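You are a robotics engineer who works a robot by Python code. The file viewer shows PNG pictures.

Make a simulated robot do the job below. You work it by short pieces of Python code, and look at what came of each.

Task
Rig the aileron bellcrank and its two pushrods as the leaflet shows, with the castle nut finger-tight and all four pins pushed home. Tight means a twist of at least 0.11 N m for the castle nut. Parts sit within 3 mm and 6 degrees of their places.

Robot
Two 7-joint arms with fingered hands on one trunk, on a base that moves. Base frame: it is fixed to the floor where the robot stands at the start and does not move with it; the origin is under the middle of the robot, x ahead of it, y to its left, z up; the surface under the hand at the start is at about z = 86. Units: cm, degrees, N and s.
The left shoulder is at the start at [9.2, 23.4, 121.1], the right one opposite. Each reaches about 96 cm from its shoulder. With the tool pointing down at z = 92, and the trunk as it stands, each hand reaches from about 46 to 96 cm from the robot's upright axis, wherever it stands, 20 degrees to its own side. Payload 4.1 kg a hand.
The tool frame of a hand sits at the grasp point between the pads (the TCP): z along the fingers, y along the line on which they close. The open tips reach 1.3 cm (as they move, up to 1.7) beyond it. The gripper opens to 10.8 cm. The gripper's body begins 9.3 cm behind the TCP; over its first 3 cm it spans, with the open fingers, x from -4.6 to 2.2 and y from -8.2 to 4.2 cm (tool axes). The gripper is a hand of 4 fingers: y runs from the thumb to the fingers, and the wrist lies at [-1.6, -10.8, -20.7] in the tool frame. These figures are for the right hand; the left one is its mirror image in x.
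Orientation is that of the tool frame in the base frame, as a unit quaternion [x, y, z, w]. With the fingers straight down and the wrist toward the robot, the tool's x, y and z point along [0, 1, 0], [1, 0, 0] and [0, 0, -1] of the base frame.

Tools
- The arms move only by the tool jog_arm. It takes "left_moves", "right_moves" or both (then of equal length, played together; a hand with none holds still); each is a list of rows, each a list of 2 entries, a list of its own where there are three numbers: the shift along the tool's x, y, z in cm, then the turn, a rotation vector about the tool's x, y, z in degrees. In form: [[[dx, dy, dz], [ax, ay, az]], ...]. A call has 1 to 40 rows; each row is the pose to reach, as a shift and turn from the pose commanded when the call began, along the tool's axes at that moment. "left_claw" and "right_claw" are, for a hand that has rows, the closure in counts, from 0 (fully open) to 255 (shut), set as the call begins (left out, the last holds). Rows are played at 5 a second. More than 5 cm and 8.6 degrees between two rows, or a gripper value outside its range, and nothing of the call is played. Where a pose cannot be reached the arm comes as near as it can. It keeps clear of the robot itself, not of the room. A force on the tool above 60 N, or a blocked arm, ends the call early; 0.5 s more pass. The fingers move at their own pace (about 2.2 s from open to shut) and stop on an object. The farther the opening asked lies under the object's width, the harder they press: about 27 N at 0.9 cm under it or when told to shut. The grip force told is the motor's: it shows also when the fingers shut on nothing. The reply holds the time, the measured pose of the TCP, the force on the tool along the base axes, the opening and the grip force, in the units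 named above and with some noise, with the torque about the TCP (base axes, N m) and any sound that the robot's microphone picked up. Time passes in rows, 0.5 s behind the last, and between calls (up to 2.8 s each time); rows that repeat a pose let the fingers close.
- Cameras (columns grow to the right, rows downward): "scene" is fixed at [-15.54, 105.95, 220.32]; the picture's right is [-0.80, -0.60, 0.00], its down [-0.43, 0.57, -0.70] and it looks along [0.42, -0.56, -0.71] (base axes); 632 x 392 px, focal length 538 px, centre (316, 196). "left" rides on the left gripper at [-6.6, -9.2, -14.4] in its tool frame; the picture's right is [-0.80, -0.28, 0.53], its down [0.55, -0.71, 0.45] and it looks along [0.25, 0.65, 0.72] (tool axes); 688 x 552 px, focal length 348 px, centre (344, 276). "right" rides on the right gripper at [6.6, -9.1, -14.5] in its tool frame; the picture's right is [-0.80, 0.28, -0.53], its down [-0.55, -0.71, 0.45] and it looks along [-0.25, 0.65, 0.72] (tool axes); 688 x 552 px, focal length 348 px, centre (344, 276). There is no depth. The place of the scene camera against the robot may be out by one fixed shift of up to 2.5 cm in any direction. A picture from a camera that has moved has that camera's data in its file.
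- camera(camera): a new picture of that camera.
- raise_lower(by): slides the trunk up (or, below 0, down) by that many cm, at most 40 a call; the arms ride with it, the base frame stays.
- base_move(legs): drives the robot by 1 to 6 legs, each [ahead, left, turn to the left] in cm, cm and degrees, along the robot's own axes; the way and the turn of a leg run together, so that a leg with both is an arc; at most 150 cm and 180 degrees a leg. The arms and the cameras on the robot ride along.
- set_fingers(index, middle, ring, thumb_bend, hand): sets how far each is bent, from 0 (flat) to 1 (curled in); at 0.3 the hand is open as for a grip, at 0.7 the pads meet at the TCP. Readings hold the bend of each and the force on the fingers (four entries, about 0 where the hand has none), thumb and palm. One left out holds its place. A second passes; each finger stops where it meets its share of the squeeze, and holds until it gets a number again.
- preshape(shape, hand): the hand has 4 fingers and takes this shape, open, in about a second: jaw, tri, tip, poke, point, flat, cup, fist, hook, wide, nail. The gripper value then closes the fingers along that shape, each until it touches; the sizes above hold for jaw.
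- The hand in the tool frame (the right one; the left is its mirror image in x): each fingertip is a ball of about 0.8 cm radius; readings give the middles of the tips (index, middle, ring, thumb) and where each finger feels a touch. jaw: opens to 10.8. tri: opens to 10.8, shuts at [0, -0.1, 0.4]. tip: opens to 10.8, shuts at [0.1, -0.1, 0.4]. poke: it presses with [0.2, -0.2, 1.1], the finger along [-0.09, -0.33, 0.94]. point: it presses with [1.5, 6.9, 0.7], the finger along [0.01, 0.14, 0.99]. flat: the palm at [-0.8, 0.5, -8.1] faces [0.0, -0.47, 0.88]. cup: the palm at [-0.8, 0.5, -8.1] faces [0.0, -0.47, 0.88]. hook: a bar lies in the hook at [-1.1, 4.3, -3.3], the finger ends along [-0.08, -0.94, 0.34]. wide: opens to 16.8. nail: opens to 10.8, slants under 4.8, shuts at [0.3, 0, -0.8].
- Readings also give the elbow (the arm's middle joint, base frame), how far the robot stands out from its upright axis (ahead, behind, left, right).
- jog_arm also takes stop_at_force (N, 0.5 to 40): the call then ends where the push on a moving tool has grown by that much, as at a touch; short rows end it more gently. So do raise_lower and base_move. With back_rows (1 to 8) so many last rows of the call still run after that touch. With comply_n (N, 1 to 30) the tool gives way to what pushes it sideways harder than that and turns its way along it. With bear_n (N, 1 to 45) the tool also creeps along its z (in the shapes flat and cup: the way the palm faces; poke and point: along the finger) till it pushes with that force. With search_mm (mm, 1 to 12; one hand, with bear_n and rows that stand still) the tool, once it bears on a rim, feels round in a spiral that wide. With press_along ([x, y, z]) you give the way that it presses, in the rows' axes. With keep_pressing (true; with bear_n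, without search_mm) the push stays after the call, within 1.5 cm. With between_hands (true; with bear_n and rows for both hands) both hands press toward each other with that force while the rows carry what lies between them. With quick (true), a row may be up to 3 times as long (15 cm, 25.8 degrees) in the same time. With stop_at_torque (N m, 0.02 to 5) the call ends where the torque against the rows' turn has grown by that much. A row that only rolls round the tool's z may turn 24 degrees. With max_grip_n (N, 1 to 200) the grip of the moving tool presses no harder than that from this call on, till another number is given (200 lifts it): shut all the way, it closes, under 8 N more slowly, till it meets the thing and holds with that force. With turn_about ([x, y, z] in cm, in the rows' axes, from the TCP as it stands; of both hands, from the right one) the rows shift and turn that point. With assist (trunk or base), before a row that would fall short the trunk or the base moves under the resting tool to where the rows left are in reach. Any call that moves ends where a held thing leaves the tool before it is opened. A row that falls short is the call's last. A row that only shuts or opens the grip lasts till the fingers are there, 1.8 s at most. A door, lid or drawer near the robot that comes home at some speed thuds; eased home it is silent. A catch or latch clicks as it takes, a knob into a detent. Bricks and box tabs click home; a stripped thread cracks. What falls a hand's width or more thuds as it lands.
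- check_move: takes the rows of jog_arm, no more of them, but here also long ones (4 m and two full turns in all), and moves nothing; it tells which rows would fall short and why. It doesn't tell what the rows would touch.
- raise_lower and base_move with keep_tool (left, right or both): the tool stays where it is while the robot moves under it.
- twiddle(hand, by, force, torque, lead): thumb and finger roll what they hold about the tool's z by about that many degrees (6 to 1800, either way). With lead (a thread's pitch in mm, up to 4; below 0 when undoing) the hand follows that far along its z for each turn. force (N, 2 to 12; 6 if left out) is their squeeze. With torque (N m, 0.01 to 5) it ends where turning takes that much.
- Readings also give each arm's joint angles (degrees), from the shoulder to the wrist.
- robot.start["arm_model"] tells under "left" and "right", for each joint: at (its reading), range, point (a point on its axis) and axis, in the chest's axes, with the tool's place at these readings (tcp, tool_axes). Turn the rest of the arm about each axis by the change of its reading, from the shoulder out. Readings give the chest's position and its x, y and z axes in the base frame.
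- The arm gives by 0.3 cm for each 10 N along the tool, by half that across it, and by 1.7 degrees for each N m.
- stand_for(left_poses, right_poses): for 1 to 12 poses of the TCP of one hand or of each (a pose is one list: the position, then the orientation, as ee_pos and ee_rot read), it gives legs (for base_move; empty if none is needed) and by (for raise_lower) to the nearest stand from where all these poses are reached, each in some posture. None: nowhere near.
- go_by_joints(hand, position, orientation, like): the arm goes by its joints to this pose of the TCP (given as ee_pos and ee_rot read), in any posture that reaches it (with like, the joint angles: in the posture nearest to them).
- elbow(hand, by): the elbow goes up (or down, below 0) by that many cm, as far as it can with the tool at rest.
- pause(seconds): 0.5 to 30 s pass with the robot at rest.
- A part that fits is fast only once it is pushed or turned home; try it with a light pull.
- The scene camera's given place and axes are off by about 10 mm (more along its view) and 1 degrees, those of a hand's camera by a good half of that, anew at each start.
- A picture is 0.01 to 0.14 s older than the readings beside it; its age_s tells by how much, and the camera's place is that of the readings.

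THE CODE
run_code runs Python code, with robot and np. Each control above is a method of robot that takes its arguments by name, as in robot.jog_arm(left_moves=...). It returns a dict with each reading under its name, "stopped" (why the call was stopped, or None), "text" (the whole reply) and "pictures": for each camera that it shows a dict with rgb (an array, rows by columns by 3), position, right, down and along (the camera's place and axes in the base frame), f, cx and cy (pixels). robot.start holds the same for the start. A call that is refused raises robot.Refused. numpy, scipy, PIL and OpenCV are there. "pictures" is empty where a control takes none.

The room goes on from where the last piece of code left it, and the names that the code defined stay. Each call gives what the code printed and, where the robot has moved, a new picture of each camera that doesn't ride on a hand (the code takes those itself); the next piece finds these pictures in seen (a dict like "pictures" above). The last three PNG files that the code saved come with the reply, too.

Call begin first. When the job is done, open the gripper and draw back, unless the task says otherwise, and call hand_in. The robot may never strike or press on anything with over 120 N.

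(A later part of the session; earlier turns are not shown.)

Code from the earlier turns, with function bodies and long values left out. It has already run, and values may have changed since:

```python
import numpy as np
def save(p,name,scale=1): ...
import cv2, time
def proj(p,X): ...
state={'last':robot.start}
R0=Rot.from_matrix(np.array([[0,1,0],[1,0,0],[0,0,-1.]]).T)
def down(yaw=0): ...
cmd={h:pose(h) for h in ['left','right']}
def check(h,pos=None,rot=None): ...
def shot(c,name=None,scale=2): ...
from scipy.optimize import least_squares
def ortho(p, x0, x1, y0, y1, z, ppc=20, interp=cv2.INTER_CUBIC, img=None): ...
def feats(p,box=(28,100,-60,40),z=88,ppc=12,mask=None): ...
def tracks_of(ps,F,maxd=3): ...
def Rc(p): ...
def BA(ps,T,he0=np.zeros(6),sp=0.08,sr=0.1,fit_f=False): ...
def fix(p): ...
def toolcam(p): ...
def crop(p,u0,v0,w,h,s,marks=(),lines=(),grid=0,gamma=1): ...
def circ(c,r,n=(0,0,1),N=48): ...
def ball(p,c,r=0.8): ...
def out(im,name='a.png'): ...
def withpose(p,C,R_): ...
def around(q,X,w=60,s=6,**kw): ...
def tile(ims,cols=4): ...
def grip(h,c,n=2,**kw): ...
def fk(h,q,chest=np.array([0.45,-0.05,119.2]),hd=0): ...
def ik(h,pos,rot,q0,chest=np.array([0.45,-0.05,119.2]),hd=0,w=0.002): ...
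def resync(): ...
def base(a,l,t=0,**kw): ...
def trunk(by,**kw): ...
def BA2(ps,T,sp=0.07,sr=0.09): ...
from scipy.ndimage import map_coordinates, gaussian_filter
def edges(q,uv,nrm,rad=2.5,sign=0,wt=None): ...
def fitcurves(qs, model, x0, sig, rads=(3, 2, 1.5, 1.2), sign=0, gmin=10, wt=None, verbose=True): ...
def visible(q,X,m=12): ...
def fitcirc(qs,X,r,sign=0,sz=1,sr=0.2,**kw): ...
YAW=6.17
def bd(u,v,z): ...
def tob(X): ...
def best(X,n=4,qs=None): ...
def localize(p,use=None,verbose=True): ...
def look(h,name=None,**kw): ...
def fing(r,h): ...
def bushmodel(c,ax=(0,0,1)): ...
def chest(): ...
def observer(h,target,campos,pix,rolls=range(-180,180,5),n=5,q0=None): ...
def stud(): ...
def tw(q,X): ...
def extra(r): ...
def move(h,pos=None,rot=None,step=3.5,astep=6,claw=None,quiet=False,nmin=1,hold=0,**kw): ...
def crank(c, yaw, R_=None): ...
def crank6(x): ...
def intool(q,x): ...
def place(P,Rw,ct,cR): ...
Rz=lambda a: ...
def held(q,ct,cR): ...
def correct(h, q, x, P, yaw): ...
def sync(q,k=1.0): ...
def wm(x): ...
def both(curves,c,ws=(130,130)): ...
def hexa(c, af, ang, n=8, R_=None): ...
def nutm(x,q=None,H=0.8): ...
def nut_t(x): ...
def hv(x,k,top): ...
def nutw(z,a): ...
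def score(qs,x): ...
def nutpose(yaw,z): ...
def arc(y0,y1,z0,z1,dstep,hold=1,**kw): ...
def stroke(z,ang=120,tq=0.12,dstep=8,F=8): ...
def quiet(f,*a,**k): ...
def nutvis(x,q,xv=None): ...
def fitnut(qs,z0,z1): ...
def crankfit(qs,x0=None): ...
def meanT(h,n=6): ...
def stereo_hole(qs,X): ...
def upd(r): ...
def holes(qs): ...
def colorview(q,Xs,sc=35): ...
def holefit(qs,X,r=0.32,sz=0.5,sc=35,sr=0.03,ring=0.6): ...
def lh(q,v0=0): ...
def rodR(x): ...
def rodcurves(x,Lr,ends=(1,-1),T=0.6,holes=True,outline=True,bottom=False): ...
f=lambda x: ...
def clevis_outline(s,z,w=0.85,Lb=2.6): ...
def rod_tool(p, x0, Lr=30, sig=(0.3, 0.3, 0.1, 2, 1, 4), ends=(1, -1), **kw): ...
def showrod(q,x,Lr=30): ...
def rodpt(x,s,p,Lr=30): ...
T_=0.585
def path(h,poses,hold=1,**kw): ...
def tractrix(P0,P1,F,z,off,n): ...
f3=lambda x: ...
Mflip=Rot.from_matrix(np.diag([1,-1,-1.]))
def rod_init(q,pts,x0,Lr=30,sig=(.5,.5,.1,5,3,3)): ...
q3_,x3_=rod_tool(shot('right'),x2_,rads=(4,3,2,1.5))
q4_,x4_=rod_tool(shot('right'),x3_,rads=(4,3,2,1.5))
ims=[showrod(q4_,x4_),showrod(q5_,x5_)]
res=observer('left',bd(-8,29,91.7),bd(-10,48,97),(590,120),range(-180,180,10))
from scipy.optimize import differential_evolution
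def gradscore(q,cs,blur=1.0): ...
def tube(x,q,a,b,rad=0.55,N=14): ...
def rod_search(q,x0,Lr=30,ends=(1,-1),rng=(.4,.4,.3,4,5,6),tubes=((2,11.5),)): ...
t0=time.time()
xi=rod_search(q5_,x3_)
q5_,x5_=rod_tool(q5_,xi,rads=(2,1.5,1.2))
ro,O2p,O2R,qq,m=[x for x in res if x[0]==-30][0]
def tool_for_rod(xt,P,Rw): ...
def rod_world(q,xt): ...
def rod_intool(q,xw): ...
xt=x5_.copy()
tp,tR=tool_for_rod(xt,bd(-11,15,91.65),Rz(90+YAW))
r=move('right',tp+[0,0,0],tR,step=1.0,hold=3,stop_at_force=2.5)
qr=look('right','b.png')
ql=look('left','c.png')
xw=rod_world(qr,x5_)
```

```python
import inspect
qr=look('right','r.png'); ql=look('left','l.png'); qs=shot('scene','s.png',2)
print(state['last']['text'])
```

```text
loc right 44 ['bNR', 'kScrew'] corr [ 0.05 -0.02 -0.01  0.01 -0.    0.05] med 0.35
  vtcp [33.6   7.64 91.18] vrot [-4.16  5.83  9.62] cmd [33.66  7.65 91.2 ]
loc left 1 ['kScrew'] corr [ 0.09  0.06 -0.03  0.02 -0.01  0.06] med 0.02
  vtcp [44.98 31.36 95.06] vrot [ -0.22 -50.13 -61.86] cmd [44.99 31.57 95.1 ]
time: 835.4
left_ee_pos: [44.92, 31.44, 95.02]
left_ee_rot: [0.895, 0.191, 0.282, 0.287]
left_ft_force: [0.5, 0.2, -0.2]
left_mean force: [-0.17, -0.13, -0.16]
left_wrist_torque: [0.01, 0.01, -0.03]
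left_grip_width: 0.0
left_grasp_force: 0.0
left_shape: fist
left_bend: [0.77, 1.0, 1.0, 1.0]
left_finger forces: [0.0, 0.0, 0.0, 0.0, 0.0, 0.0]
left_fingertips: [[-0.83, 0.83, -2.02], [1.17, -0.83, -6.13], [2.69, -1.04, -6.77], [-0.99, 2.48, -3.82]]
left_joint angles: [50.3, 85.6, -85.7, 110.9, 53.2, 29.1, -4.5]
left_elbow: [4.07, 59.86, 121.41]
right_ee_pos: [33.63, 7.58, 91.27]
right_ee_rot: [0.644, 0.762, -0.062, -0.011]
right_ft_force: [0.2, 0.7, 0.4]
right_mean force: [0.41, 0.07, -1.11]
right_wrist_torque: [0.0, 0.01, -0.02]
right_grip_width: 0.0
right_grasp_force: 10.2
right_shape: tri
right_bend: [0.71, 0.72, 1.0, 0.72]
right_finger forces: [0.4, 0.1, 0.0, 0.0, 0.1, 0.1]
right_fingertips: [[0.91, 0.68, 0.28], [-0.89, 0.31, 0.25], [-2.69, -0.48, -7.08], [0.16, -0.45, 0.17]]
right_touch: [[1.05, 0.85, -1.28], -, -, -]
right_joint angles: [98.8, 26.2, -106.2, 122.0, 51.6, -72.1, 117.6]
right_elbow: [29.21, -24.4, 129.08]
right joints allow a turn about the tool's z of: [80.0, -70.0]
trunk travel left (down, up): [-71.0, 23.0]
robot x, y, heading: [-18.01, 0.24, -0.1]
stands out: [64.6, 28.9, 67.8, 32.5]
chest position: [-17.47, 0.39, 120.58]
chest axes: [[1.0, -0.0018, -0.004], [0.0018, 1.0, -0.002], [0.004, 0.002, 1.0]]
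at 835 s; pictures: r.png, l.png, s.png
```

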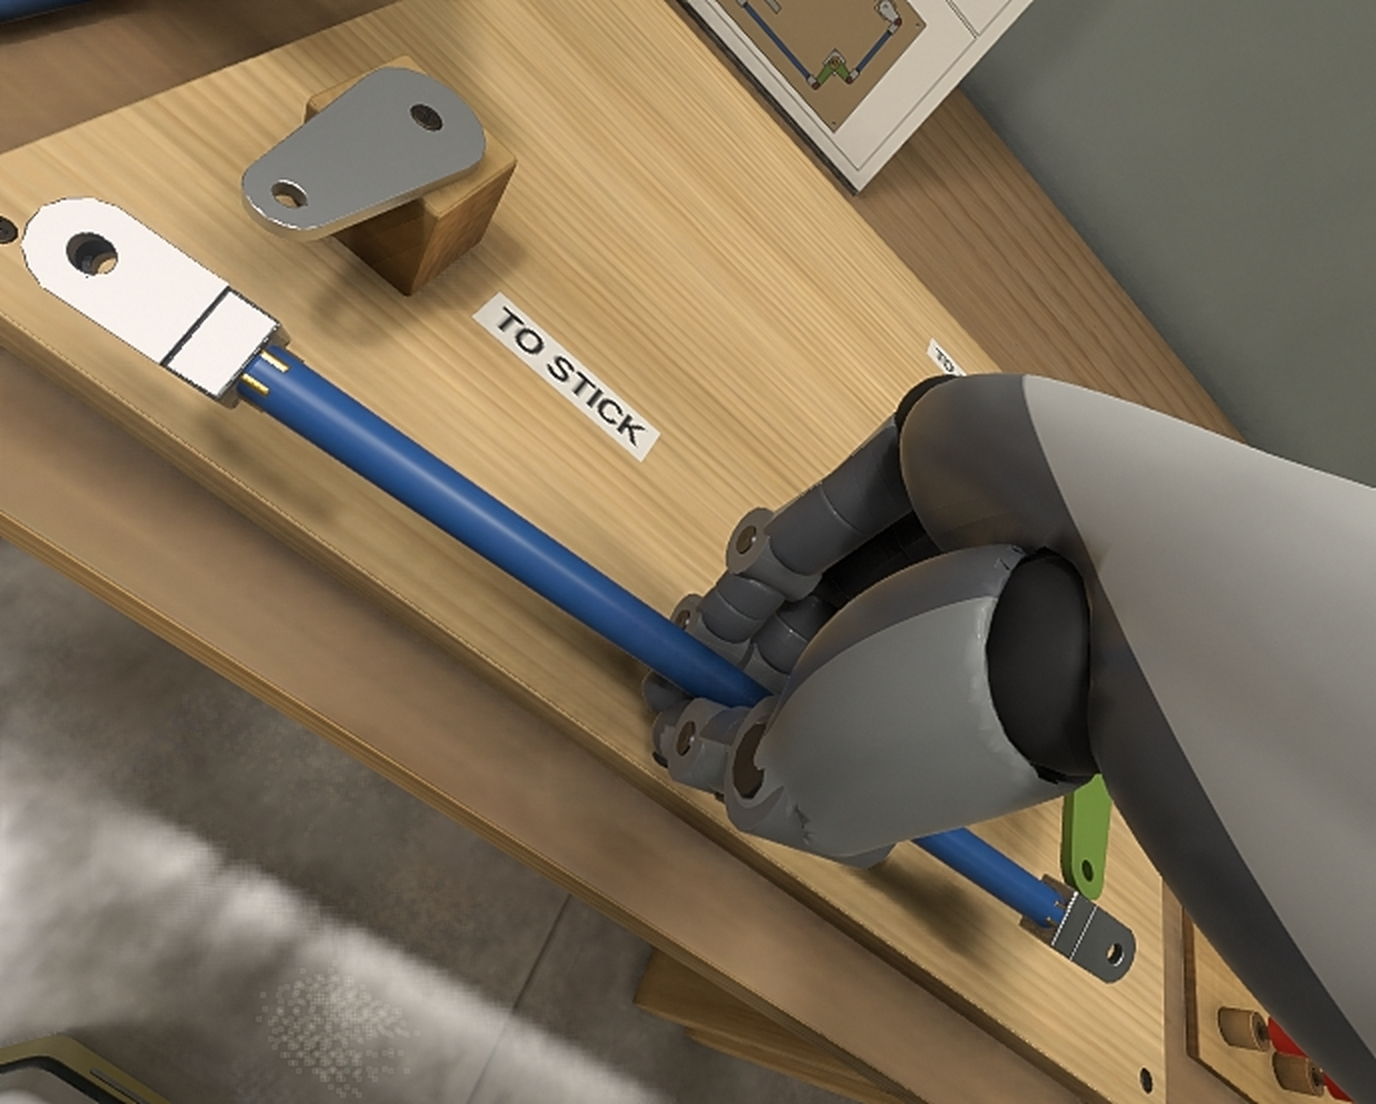

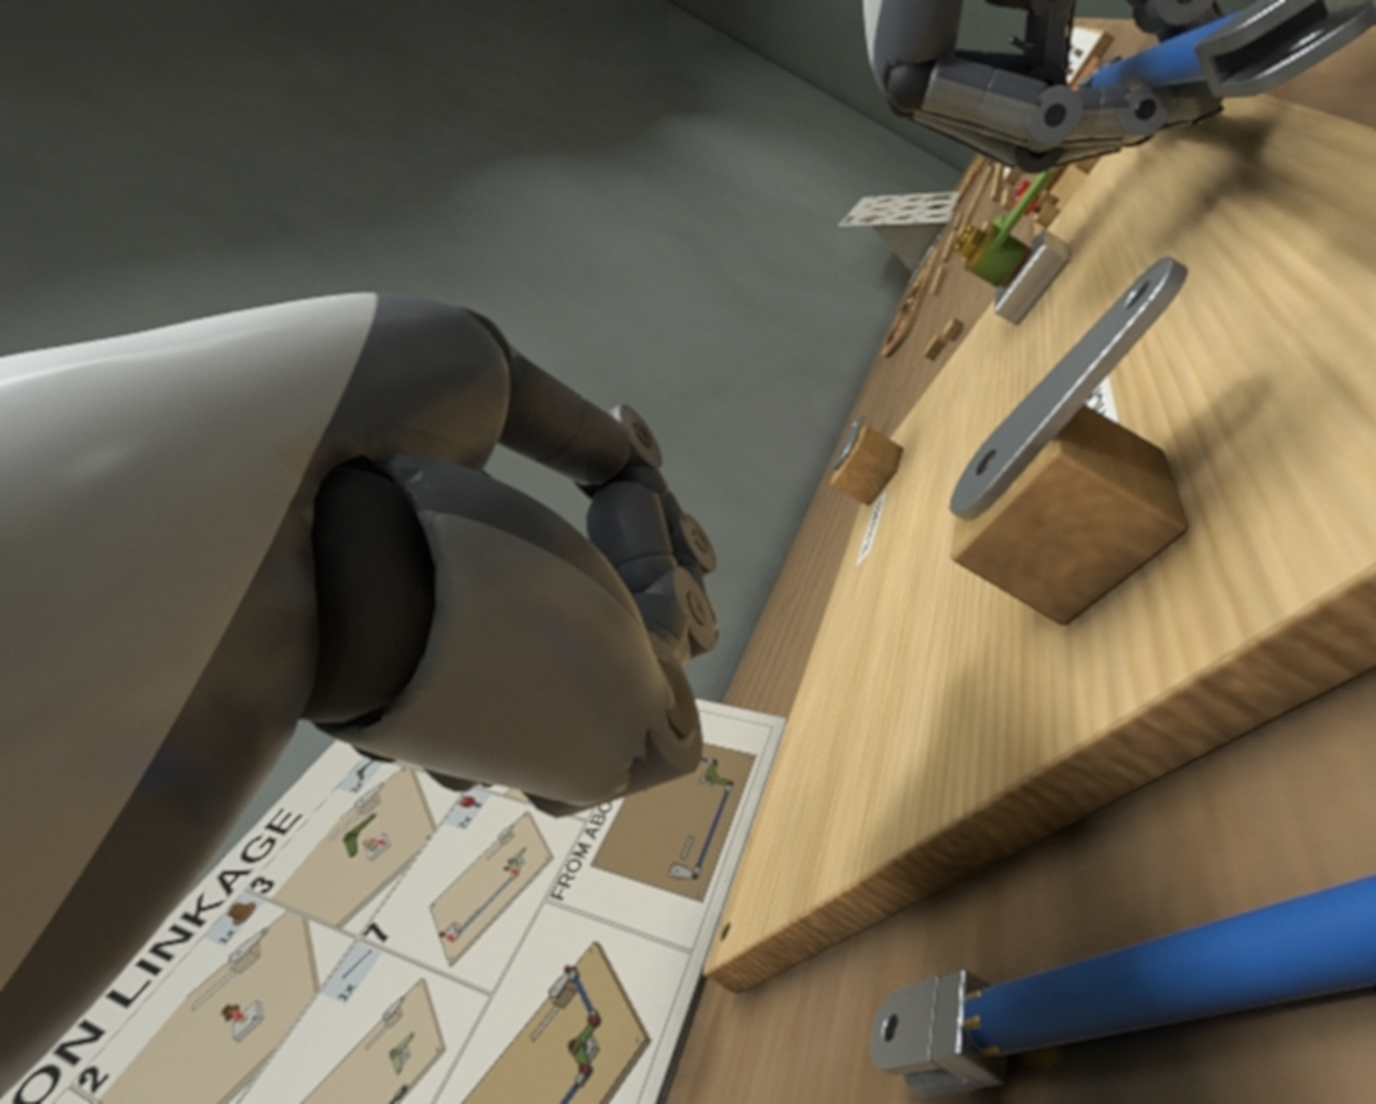

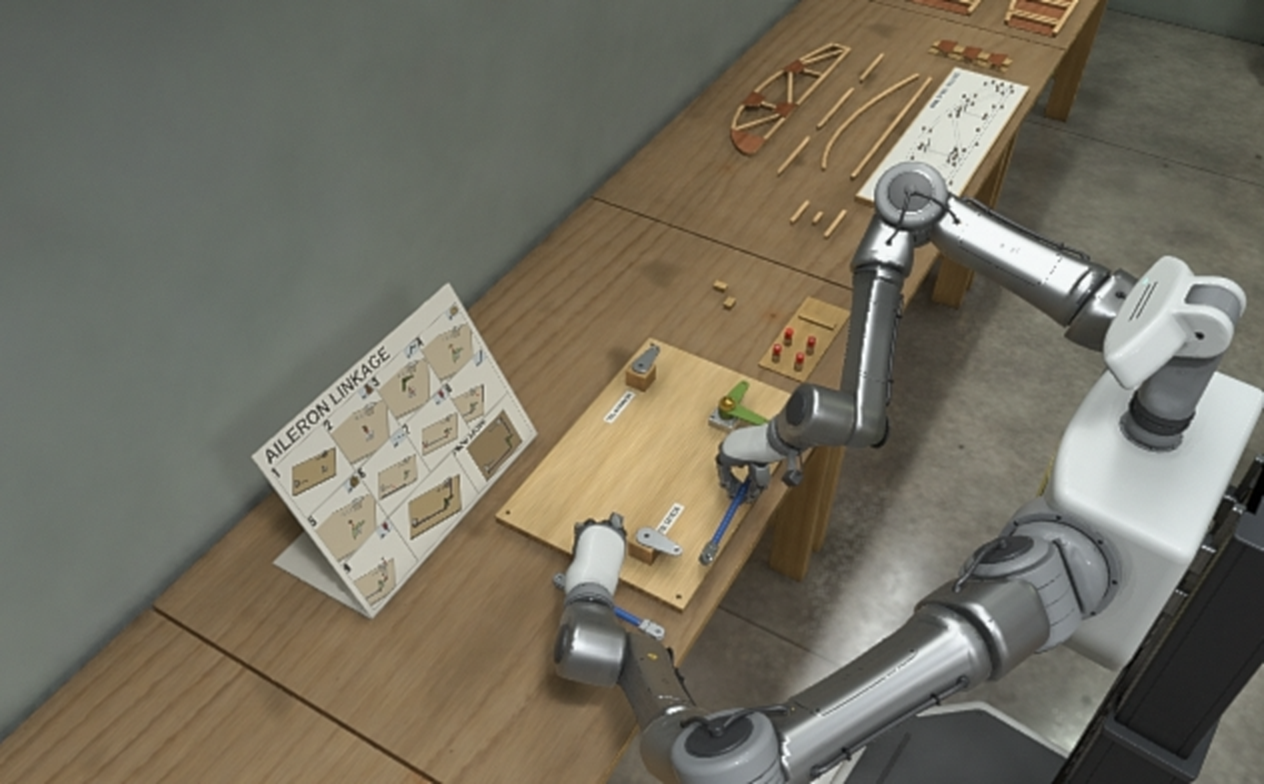

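```python
out(tile([crop(qr,0,85,160,130,5,grid=10),crop(qr,490,410,100,90,7,grid=10)],2),'a.png')
out(crop(ql,570,0,118,70,10,grid=10,gamma=0.7),'b.png')
```

```text
at 835 s; pictures: a.png, b.png
```

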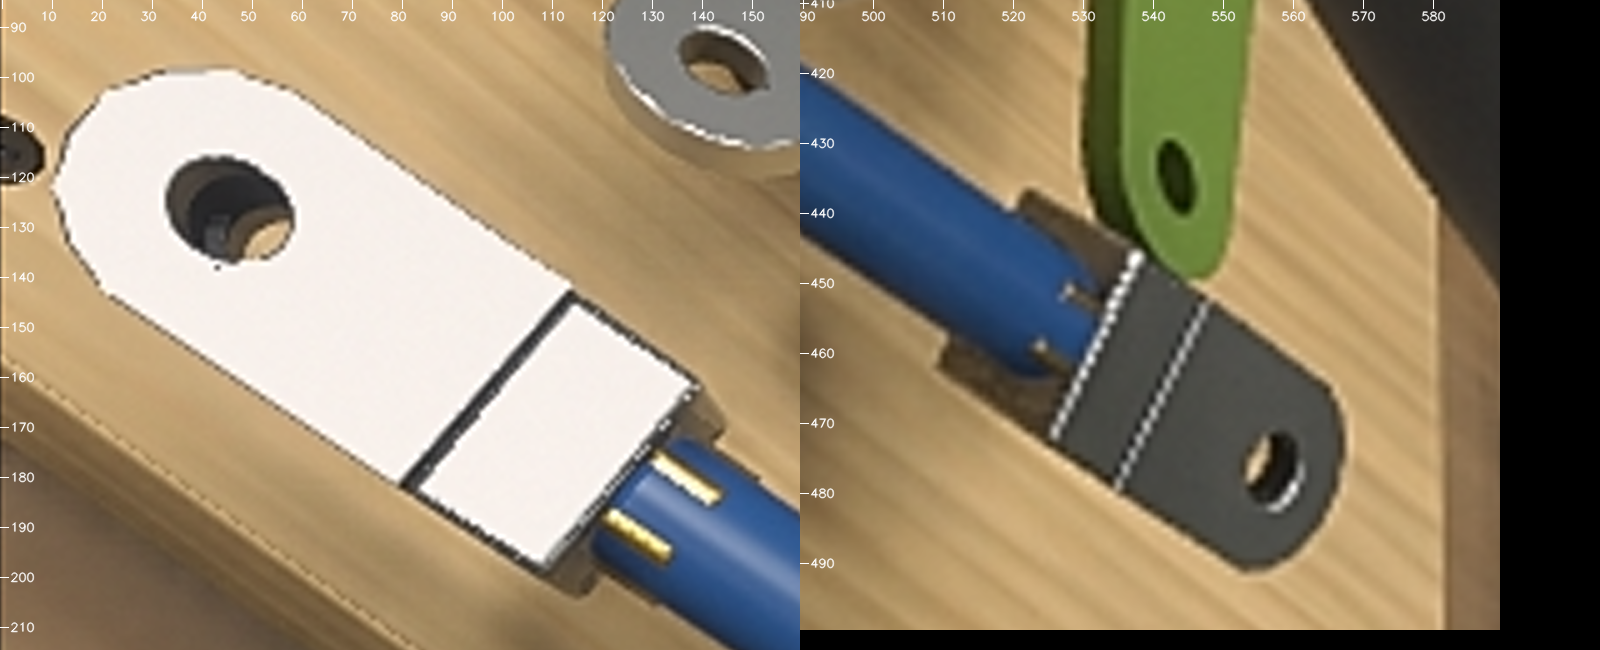

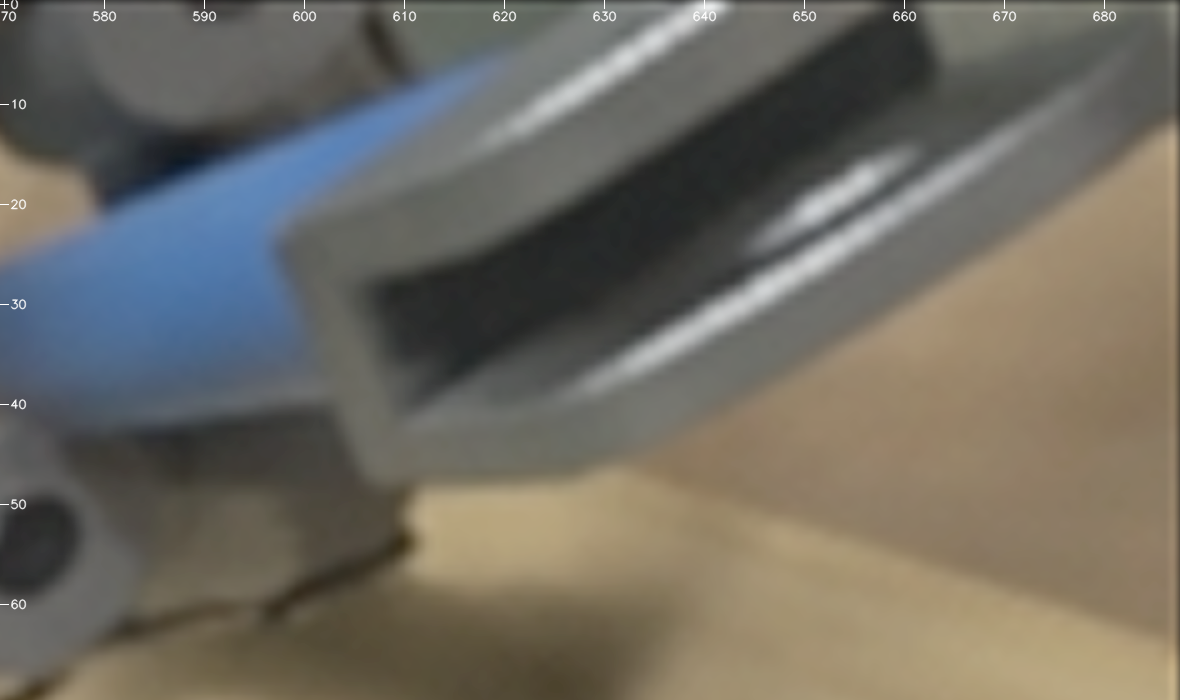

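```python
def rod_pts(obs,x0,Lr=30,sig=(2,2,2,10,10,40)):
    x0=np.array(x0,float)
    s=least_squares(lambda x:np.r_[np.concatenate([proj(q,rodpt(x,s_,p,Lr))-uv for q,s_,p,uv in obs])/0.5,(x-x0)/np.array(sig)],x0); print('res',np.round(s.fun[:-6]*0.5,1)); return s.x
obs=[(qr,1,(0,0,T_),(45.7,126.7)),(qr,-1,(0,0,T_),(557,477)),(qr,1,(-2.65,-.85,T_),(140,162)),(qr,1,(-2.65,.85,T_),(108,199)),(qr,-1,(-2.65,-.85,T_),(538.5,445)),(qr,-1,(-2.65,.85,T_),(525,472)),
 (ql,1,(-2.65,-.85,T_),(597,23)),(ql,1,(-2.65,-.85,-T_),(606.5,48))]
x=rod_pts(obs,[33.6,8,92.5,96,0,-30]); print(x)
xw=fitcurves([qr,ql],lambda x,q:rodcurves(x,30,T=T_)+tube(x,q,2,11.5) if q['cam']=='right' else tube(x,q,6,11.5),x,(.3,.3,.3,2,1,4))
for s in (1,-1): print(tob(rodpt(xw,s,(0,0,0))))
print('in tool',rod_intool(qr,xw))
out(tile(showrod(qr,xw)+[crop(ql,570,0,118,70,5,lines=[proj(ql,c) for c in rodcurves(xw,30,(1,),T=T_,bottom=True)])],3))
```

```text
res [ 0.8  0.2  0.2 -0.8 -0.6 -0.6  0.2 -0.2 -0.1  0.7 -0.1  0.1 -0.5 -0.9  0.9  0.5]
[ 34.15   7.52  92.54 100.73  -1.36 -27.31]
fit [34.113, 7.535, 92.566, 100.767, -1.441, -27.077] med 0.45 n 152
[-11.63  29.88  92.94]
[-9.23 -0.01 92.19]
in tool [ -0.28  -0.34   1.41   1.49  -4.96 -33.32]
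at 835 s; pictures: a.png
```

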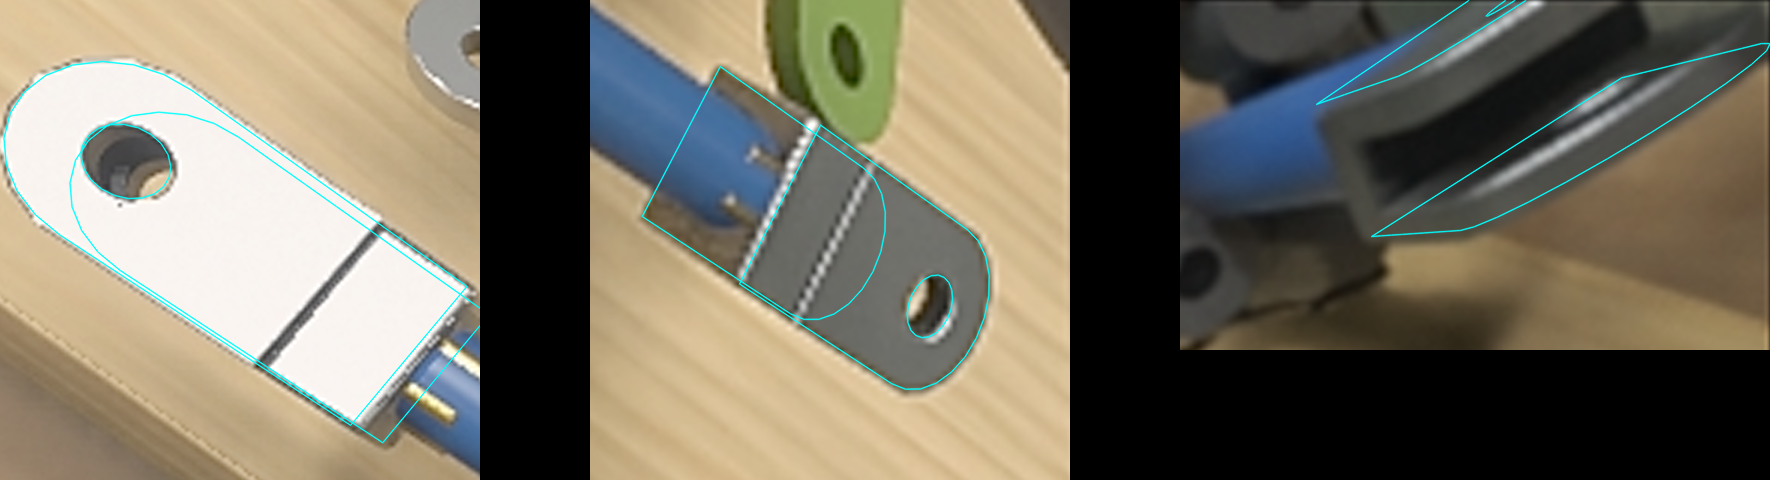

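```python
xt=rod_intool(qr,xw); sync(qr)
move('right',cmd['right'][0]+[-0.3,0,0.3],step=0.2)
p,R_=tool_for_rod(xt,bd(-10.4,15,93.7),rodR([0,0,0,90+YAW,0,-27]))
print(p,(R_*R0.inv()).as_rotvec(degrees=True))
move('right',p,R_,step=0.25,astep=0.7,hold=1)
qr=look('right'); ql=look('left')
x0=rod_world(qr,xt); xw=fitcurves([qr],lambda x,q:rodcurves(x,30,T=T_)+tube(x,q,2,11.5),x0,(.3,.3,.3,2,1,4))
for s in (1,-1): print(tob(rodpt(xw,s,(0,0,0))))
print('in tool',rod_intool(qr,xw))
save(qr,'r.png',1.5)
out(tile(showrod(qr,xw),3))
```

```text
right t 836.5 pos [33.38  7.65 91.46] rot [-4.22  5.84  9.49] F [-0.6, -0.4, -1.8] T [0.0, 0.06, 0.02] w 0.0 g 9.7 stopped None
[33.64  7.72 92.31] [-5.36  5.97  4.95]
right t 838.6 pos [33.57  7.76 92.29] rot [-5.68  5.84  5.11] F [0.0, 0.1, -0.1] T [-0.01, 0.01, 0.0] w 0.1 g 10.5 stopped None
loc right 47 ['bNR', 'kScrew'] corr [-0.01 -0.04  0.01 -0.08 -0.02 -0.01] med 0.38
  vtcp [33.61  7.68 92.29] vrot [-5.59  5.92  5.23] cmd [33.64  7.72 92.31]
loc left 1 ['kScrew'] corr [ 0.09  0.06 -0.03  0.02 -0.01  0.06] med 0.02
  vtcp [44.98 31.36 95.06] vrot [ -0.22 -50.12 -61.86] cmd [44.99 31.57 95.1 ]
fit [34.083, 7.468, 93.78, 96.891, -0.613, -25.226] med 0.39 n 130
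[-10.66  29.87  93.94]
[-10.28  -0.13  93.62]
in tool [ -0.4   -0.29   1.5    2.    -5.73 -31.57]
at 839 s; pictures: scene, r.png, a.png
```

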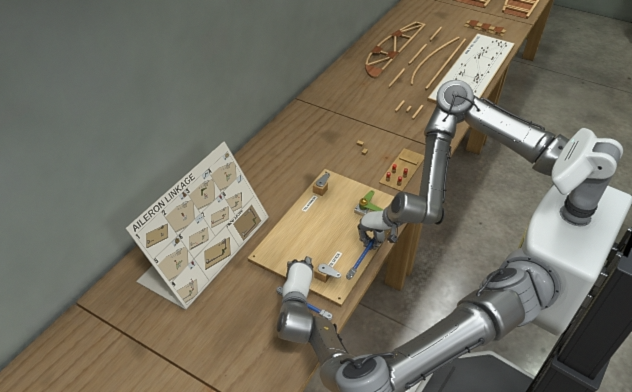

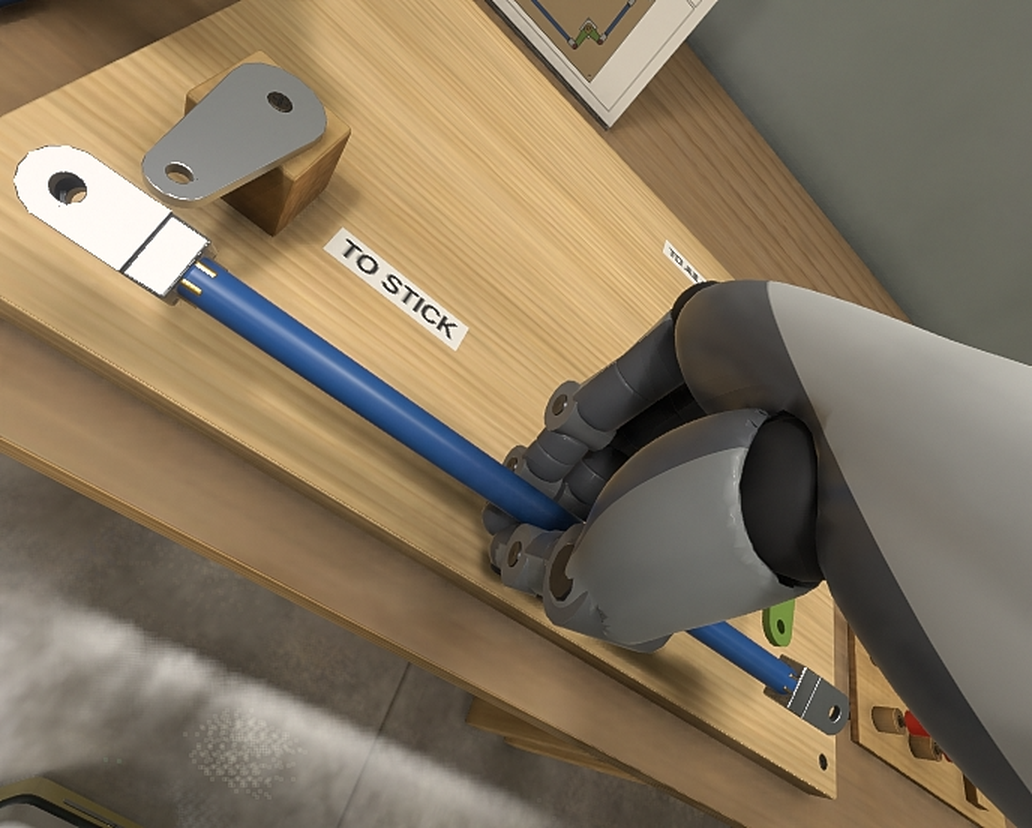

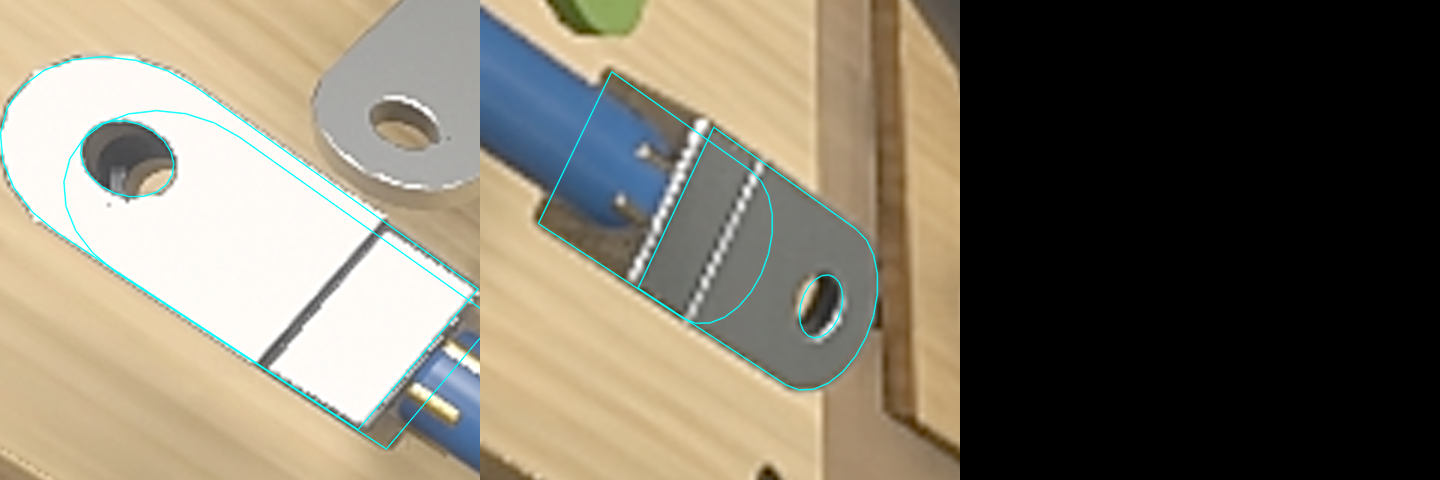

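```python
U=bd(1,0,0)-bd(0,0,0); V=bd(0,1,0)-bd(0,0,0); Z=np.array([0,0,1.])
xt=rod_intool(qr,xw)
move('right',cmd['right'][0]+4.0*U+0.1*V,Rz(-0.7)*cmd['right'][1],step=0.4,hold=1)
move('right',cmd['right'][0]-0.7*Z,step=0.2,hold=1)
def rodlook(xt,Lr=30,left=True,sig=(.3,.3,.3,2,1,4)):
    global qr,ql
    qr=look('right'); qs_=[qr]
    if left: ql=look('left')
    x0=rod_world(qr,xt); xw=fitcurves([qr],lambda x,q:rodcurves(x,Lr,T=T_)+tube(x,q,2,Lr/2-3.5),x0,sig)
    for s in (1,-1): print(tob(rodpt(xw,s,(0,0,0),Lr)))
    print('in tool',rod_intool(qr,xw)); return xw
xw=rodlook(xt)
out(tile(showrod(qr,xw)+[around(ql,bd(-7,30,92),160,3,grid=0,lines=[proj(ql,c) for c in rodcurves(xw,30,(1,),T=T_,bottom=True)])],3))
```

```text
right t 841.5 pos [37.61  8.2  92.27] rot [-5.36  6.01  4.3 ] F [0.2, -0.1, 0.0] T [-0.01, -0.02, 0.02] w 0.04 g 9.3 stopped None
right t 843.0 pos [37.57  8.27 91.61] rot [-5.36  6.01  4.3 ] F [0.9, 0.1, -0.4] T [-0.04, 0.0, 0.01] w 0.05 g 10.6 stopped None
loc right 43 ['kScrew'] corr [0.04 0.01 0.06 0.05 0.   0.07] med 0.62
  vtcp [37.61  8.23 91.54] vrot [-5.38  5.88  4.25] cmd [37.6   8.24 91.61]
loc left 1 ['kScrew'] corr [ 0.09  0.06 -0.02  0.02 -0.01  0.06] med 0.02
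  vtcp [44.97 31.37 95.06] vrot [ -0.22 -50.13 -61.86] cmd [44.99 31.57 95.1 ]
fit [38.09, 8.013, 93.029, 95.883, -0.34, -25.932] med 0.37 n 130
[-6.35 29.98 93.12]
[-6.5  -0.02 92.94]
in tool [ -0.38  -0.3    1.5    1.93  -5.32 -32.17]
at 843 s; pictures: scene, a.png
```

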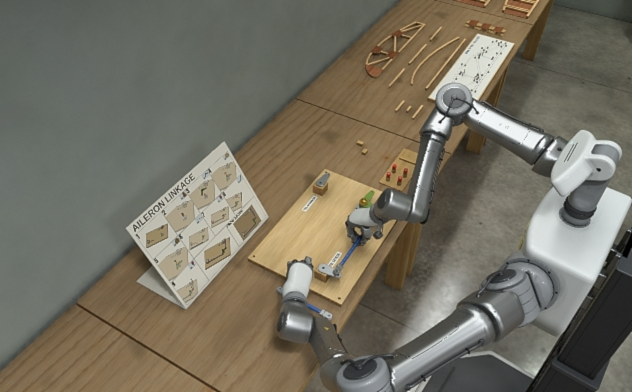

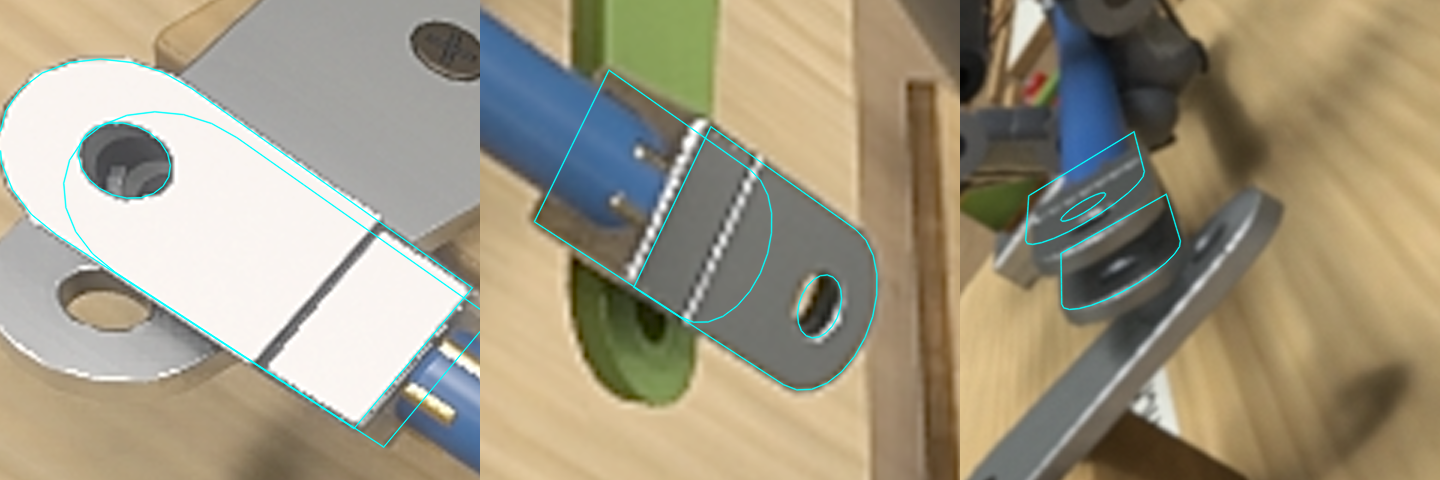

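```python
move('right',cmd['right'][0]-1.0*Z+0.25*U,step=0.1,hold=2)
qr=look('right'); ql=look('left')
def mod2(Lr=30):
    return lambda x,q: rodcurves(x,Lr,T=T_)+tube(x,q,2,Lr/2-3.5) if q['cam']=='right' else rodcurves(x,Lr,(1,),T=T_,holes=False)[:1]+tube(x,q,6,Lr/2-3.5)
x0=np.r_[bd(-6.1,15,92.43),96,0,0]
x1=rod_search(qr,x0,rng=(.5,.4,.1,2,.3,6))
xw=fitcurves([qr],mod2(),x1,(.3,.3,.3,2,1,4))
for s in (1,-1): print(tob(rodpt(xw,s,(0,0,0))))
save(qr,'r.png',1.5)
out(tile(showrod(qr,xw)+[around(ql,bd(-7,30,92),160,3,grid=0,lines=[proj(ql,c) for c in rodcurves(xw,30,(1,),T=T_,bottom=True)])],3))
```

```text
[cmd reset] [37.81  8.11 90.77]
right t 845.9 pos [37.78  8.14 90.77] rot [-5.36  6.01  4.3 ] F [0.1, 0.5, 0.2] T [-0.02, -0.01, 0.0] w 0.0 g 10.1 stopped stopped in row 12 (right hand): the held thing left the tool; the commanded pose is now the measured one
loc right 48 ['s2', 'kScrew'] corr [-0.05  0.02 -0.02  0.01 -0.01 -0.01] med 0.57
  vtcp [37.79  8.22 90.67] vrot [-5.45  5.9   4.24] cmd [37.81  8.11 90.77]
loc left 1 ['kScrew'] corr [ 0.09  0.06 -0.02  0.02 -0.01  0.06] med 0.02
  vtcp [44.97 31.36 95.07] vrot [ -0.22 -50.13 -61.86] cmd [44.99 31.57 95.1 ]
fit [38.312, 7.929, 92.606, 97.035, -0.868, -1.81] med 0.26 n 129
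[-6.44 29.87 92.83]
[-5.99 -0.12 92.38]
at 846 s; pictures: scene, r.png, a.png
```

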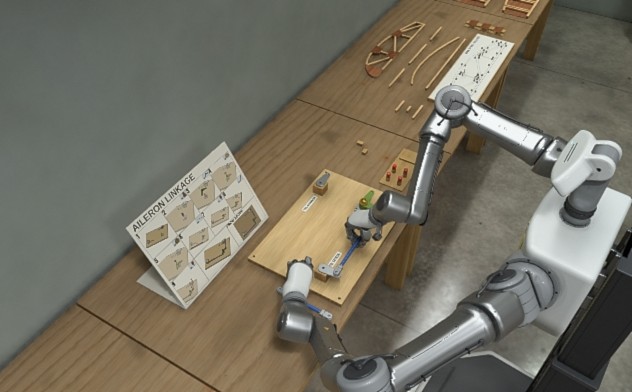

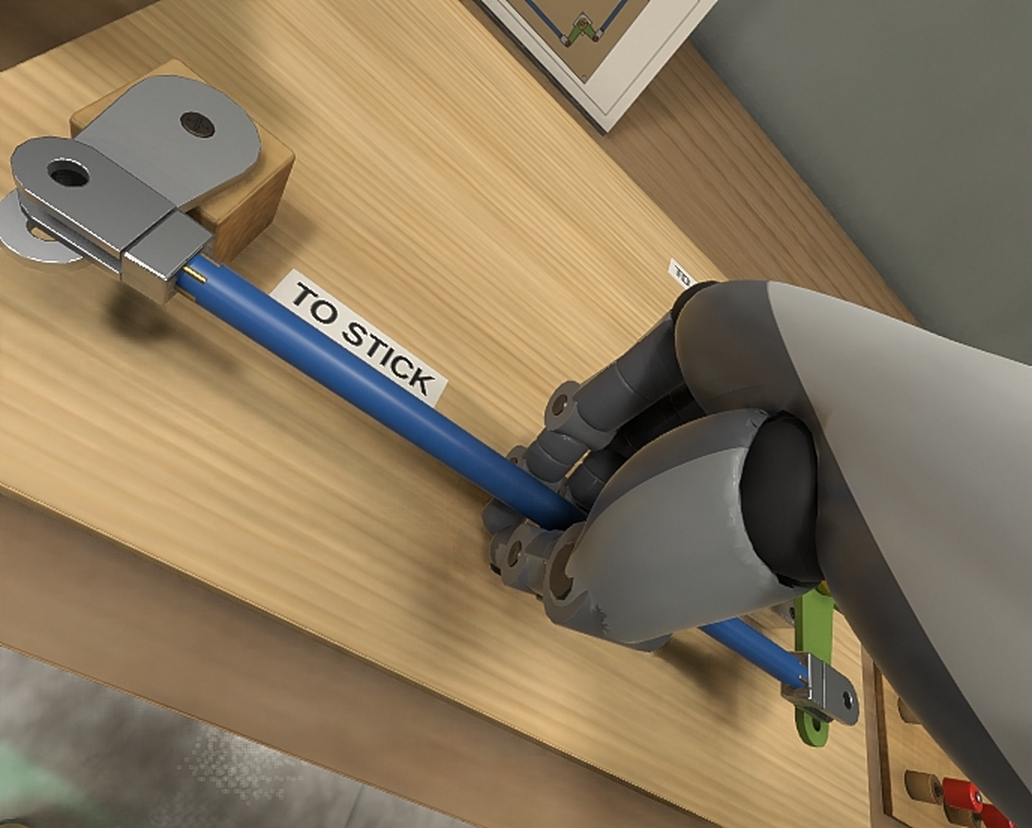

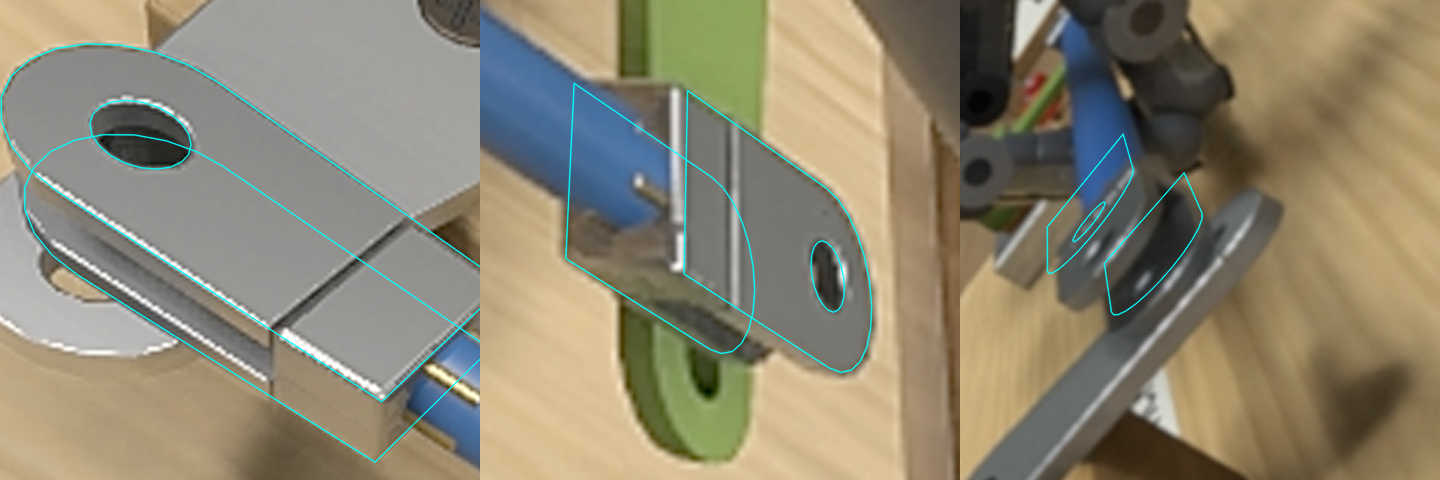

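```python
x0=np.r_[bd(-6.05,15,92.44),96.6,-0.1,0]
def cl_out(s,z,w,Lb,rn=None):
    rn=w if rn is None else rn
    a=np.linspace(-np.pi/2,np.pi/2,13)
    P=np.vstack([np.linspace([-Lb,-w],[0,-w],8,endpoint=False),np.c_[rn*np.cos(a),w*np.sin(a)],np.linspace([0,w],[-Lb,w],9)[1:],np.linspace([-Lb,w],[-Lb,-w],5)[1:]])
    return np.c_[s*P[:,0],P[:,1],np.full(len(P),z)]
def rc2(x,g,Lr=30,ends=(1,-1),z=1,holes=True):
    w,Lb,T,rh,rn=g; R_=rodR(x); cs=[]
    for s in ends:
        o=np.array([s*Lr/2,0,0])
        if holes: cs.append(x[:3]+R_.apply(circ(o+[0,0,z*T],rh,N=20)))
        cs.append(x[:3]+R_.apply(o+cl_out(s,z*T,w,Lb,rn)))
    return cs
def mk(p): return np.r_[p[0],p[1],91.845+p[5],p[2],-0.095,0],p[3:8]
p=np.r_[x0[0],x0[1],x0[3],0.9,2.7,0.6,0.33,0.9]
def model(p,q):
    x,g=mk(p); return rc2(x,g)+tube(x,q,2,11.5)
f=lambda p3:-gradscore(qr,model(np.r_[p3,p[3:]],qr))
s=differential_evolution(f,[(p[0]-.5,p[0]+.5),(p[1]-.5,p[1]+.5),(p[2]-2,p[2]+2)],maxiter=30,seed=1,polish=False); p[:3]=s.x
p=fitcurves([qr],model,p,(.3,.3,2,.1,.2,.05,.05,.1))
x,g=mk(p)
for s in (1,-1): print(tob(rodpt(x,s,(0,0,0))))
def show3(x,g,Lr=30,l=True):
    L_=lambda q,s:[proj(q,c) for c in rc2(x,g,Lr,(s,))+rc2(x,g,Lr,(s,),-1,False)]
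    return [around(qr,rodpt(x,1,(-.8,0,0),Lr),130,5,grid=0,gamma=.8,lines=L_(qr,1)),around(qr,rodpt(x,-1,(-.8,0,0),Lr),65,10,grid=0,gamma=.8,lines=L_(qr,-1))]+([around(ql,rodpt(x,1,(0,0,0),Lr),100,6.5,grid=0,gamma=.7,lines=L_(ql,1)),around(ql,rodpt(x,1,(0,0,0),Lr),100,6.5,grid=10,gamma=.7)] if l else [])
out(tile(show3(x,g),2))
```

```text
fit [38.36, 8.089, 96.563, 0.9, 2.667, 0.606, 0.33, 0.901] med 0.28 n 129
[-6.25 30.03 92.48]
[-6.05  0.03 92.43]
at 846 s; pictures: a.png
```

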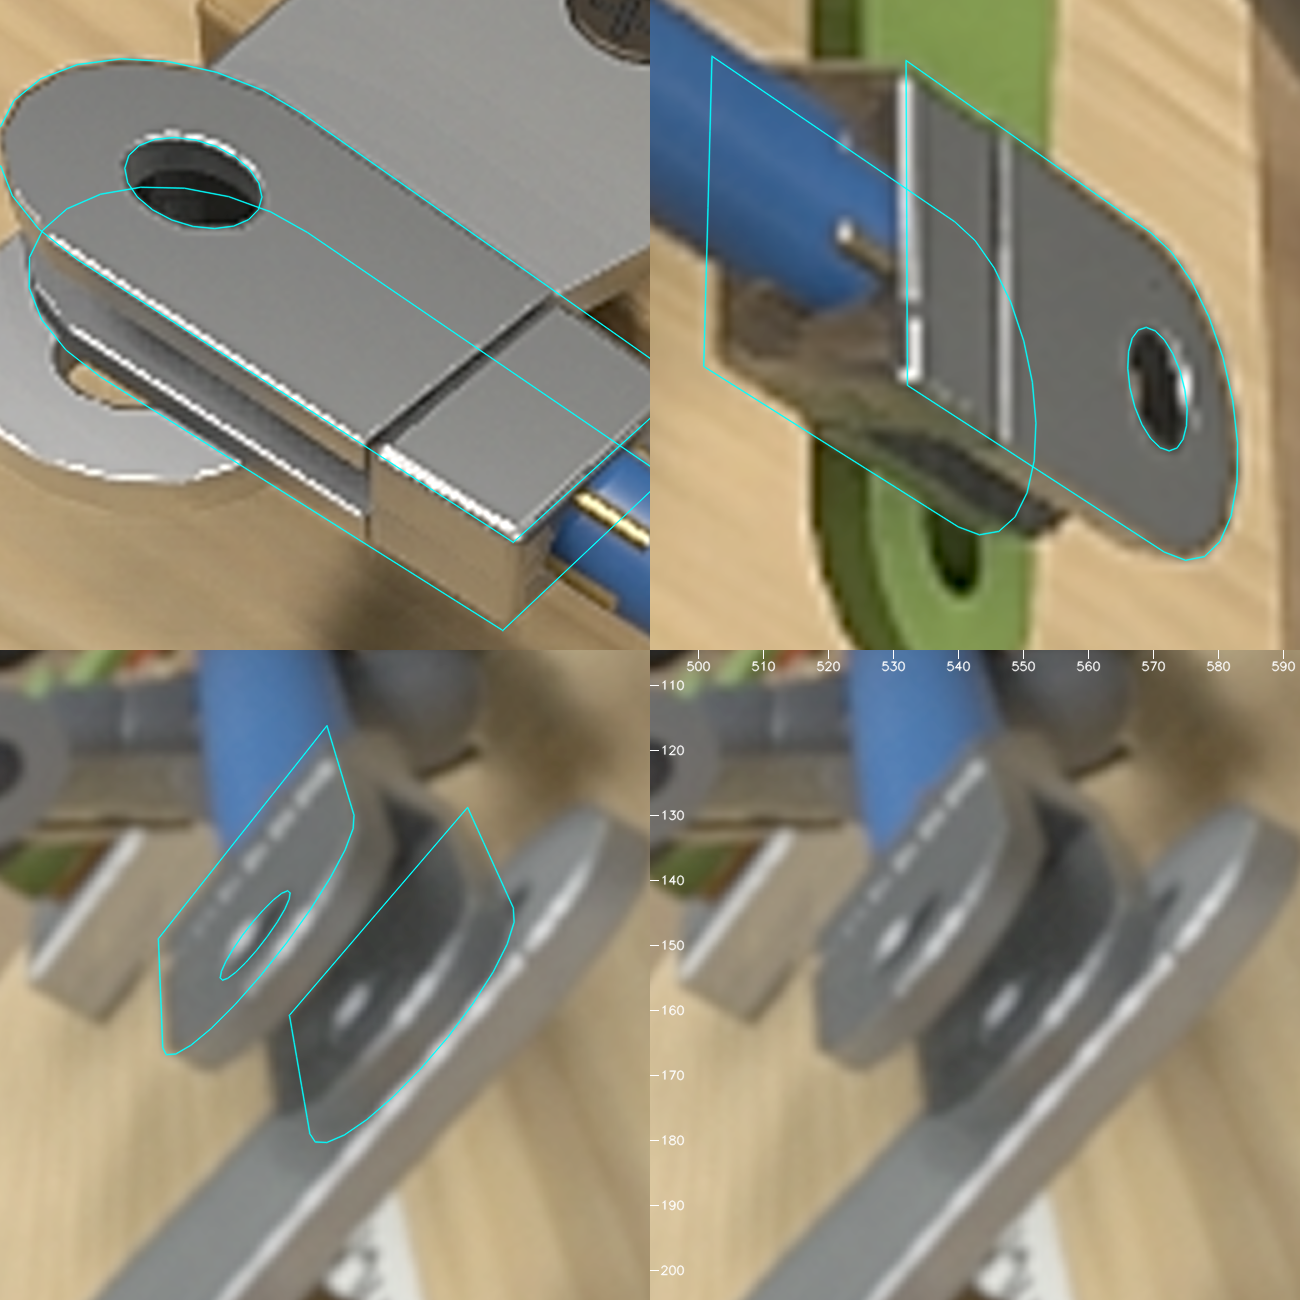

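```python
G=np.array([0.9,2.67,0.58,0.33,0.9]); T_=0.58
xrest=x.copy(); xrest[2]=91.845+0.58
sync(qr)
move('right',cmd['right'][0]-0.15*Z,step=0.1)
r=grip('right',190,5,max_grip_n=5); fing(r,'right')
p,R_=tool_for_rod(np.array([0.05,-0.1,-0.15,0,0,0.]),xrest[:3],rodR(np.r_[xrest[:4],0,0]))
print(p,(R_*R0.inv()).as_rotvec(degrees=True))
r=move('right',p,R_,step=0.4,astep=1.5,hold=2); fing(r,'right')
qr=look('right'); ql=look('left')
def fitrod(x0,Lr=30,sig=(.3,.3,.3,2,1,4),left=True,ends=(1,-1),rads=(3,2,1.5,1.2)):
    m=lambda x,q: rc2(x,G,Lr,ends)+tube(x,q,2,Lr/2-3.5) if q['cam']=='right' else rc2(x,G,Lr,(1,),holes=False)+tube(x,q,6,Lr/2-3.5)
    x=fitcurves([qr,ql] if left else [qr],m,x0,sig,rads=rads)
    print('ends',[tob(rodpt(x,s,(0,0,0),Lr)).round(3).tolist() for s in (1,-1)],'in tool',rod_intool(qr,x)); return x
x=fitrod(xrest,sig=(.3,.3,.01,2,.02,1),left=False)
x2=fitrod(x)
out(tile(show3(x2,G)[:3]+[around(qr,qr['vtcp'],130,5,grid=0,gamma=.7)],2))
```

```text
right t 846.8 pos [37.77  8.29 90.65] rot [-5.36  6.01  4.3 ] F [0.4, 0.2, -0.1] T [0.02, 0.03, 0.02] w 0.0 g 9.9 stopped None
  w 2.69 g 0.1 ff [0.0, 0.1, 0.0, 0.0, 0.0, 0.0] tips [[0.95, 2.08, 0.33], [-0.93, 2.06, 0.4], [-2.63, -0.82, -5.98], [-0.16, -2.31, 0.36]]
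[38.27  8.03 92.58] [-0.    0.    6.56]
right t 850.4 pos [38.34  8.17 92.56] rot [-0.24 -0.08  6.81] F [-0.1, -0.1, 0.5] T [-0.03, 0.0, 0.02] w 2.74 g 0.0 stopped None
  w 2.74 g 0.0 ff [0.1, 0.0, 0.0, 0.0, 0.0, 0.0] tips [[0.95, 2.08, 0.33], [-0.93, 2.06, 0.4], [-2.63, -0.82, -5.98], [-0.16, -2.31, 0.36]]
loc right 40 ['kScrew'] corr [-0.03 -0.06  0.08 -0.07  0.   -0.02] med 0.54
  vtcp [38.34  8.05 92.54] vrot [-0.16 -0.01  6.76] cmd [38.27  8.03 92.58]
loc left 2 ['kScrew'] corr [ 0.09  0.06 -0.03  0.    0.01  0.06] med 0.62
  vtcp [44.97 31.36 95.06] vrot [ -0.25 -50.13 -61.85] cmd [44.99 31.57 95.1 ]
fit [38.369, 8.101, 92.461, 96.56, -0.098, -0.065] med 0.22 n 130
ends [[-6.242, 30.041, 92.486], [-6.038, 0.042, 92.435]] in tool [ 0.05 -0.03 -0.08 -0.2  -0.26 -0.07]
fit [38.37, 8.109, 92.456, 96.546, -0.058, -0.202] med 0.26 n 182
ends [[-6.237, 30.049, 92.472], [-6.04, 0.049, 92.441]] in tool [ 0.06 -0.04 -0.08 -0.22 -0.22 -0.21]
at 850 s; pictures: scene, a.png
```

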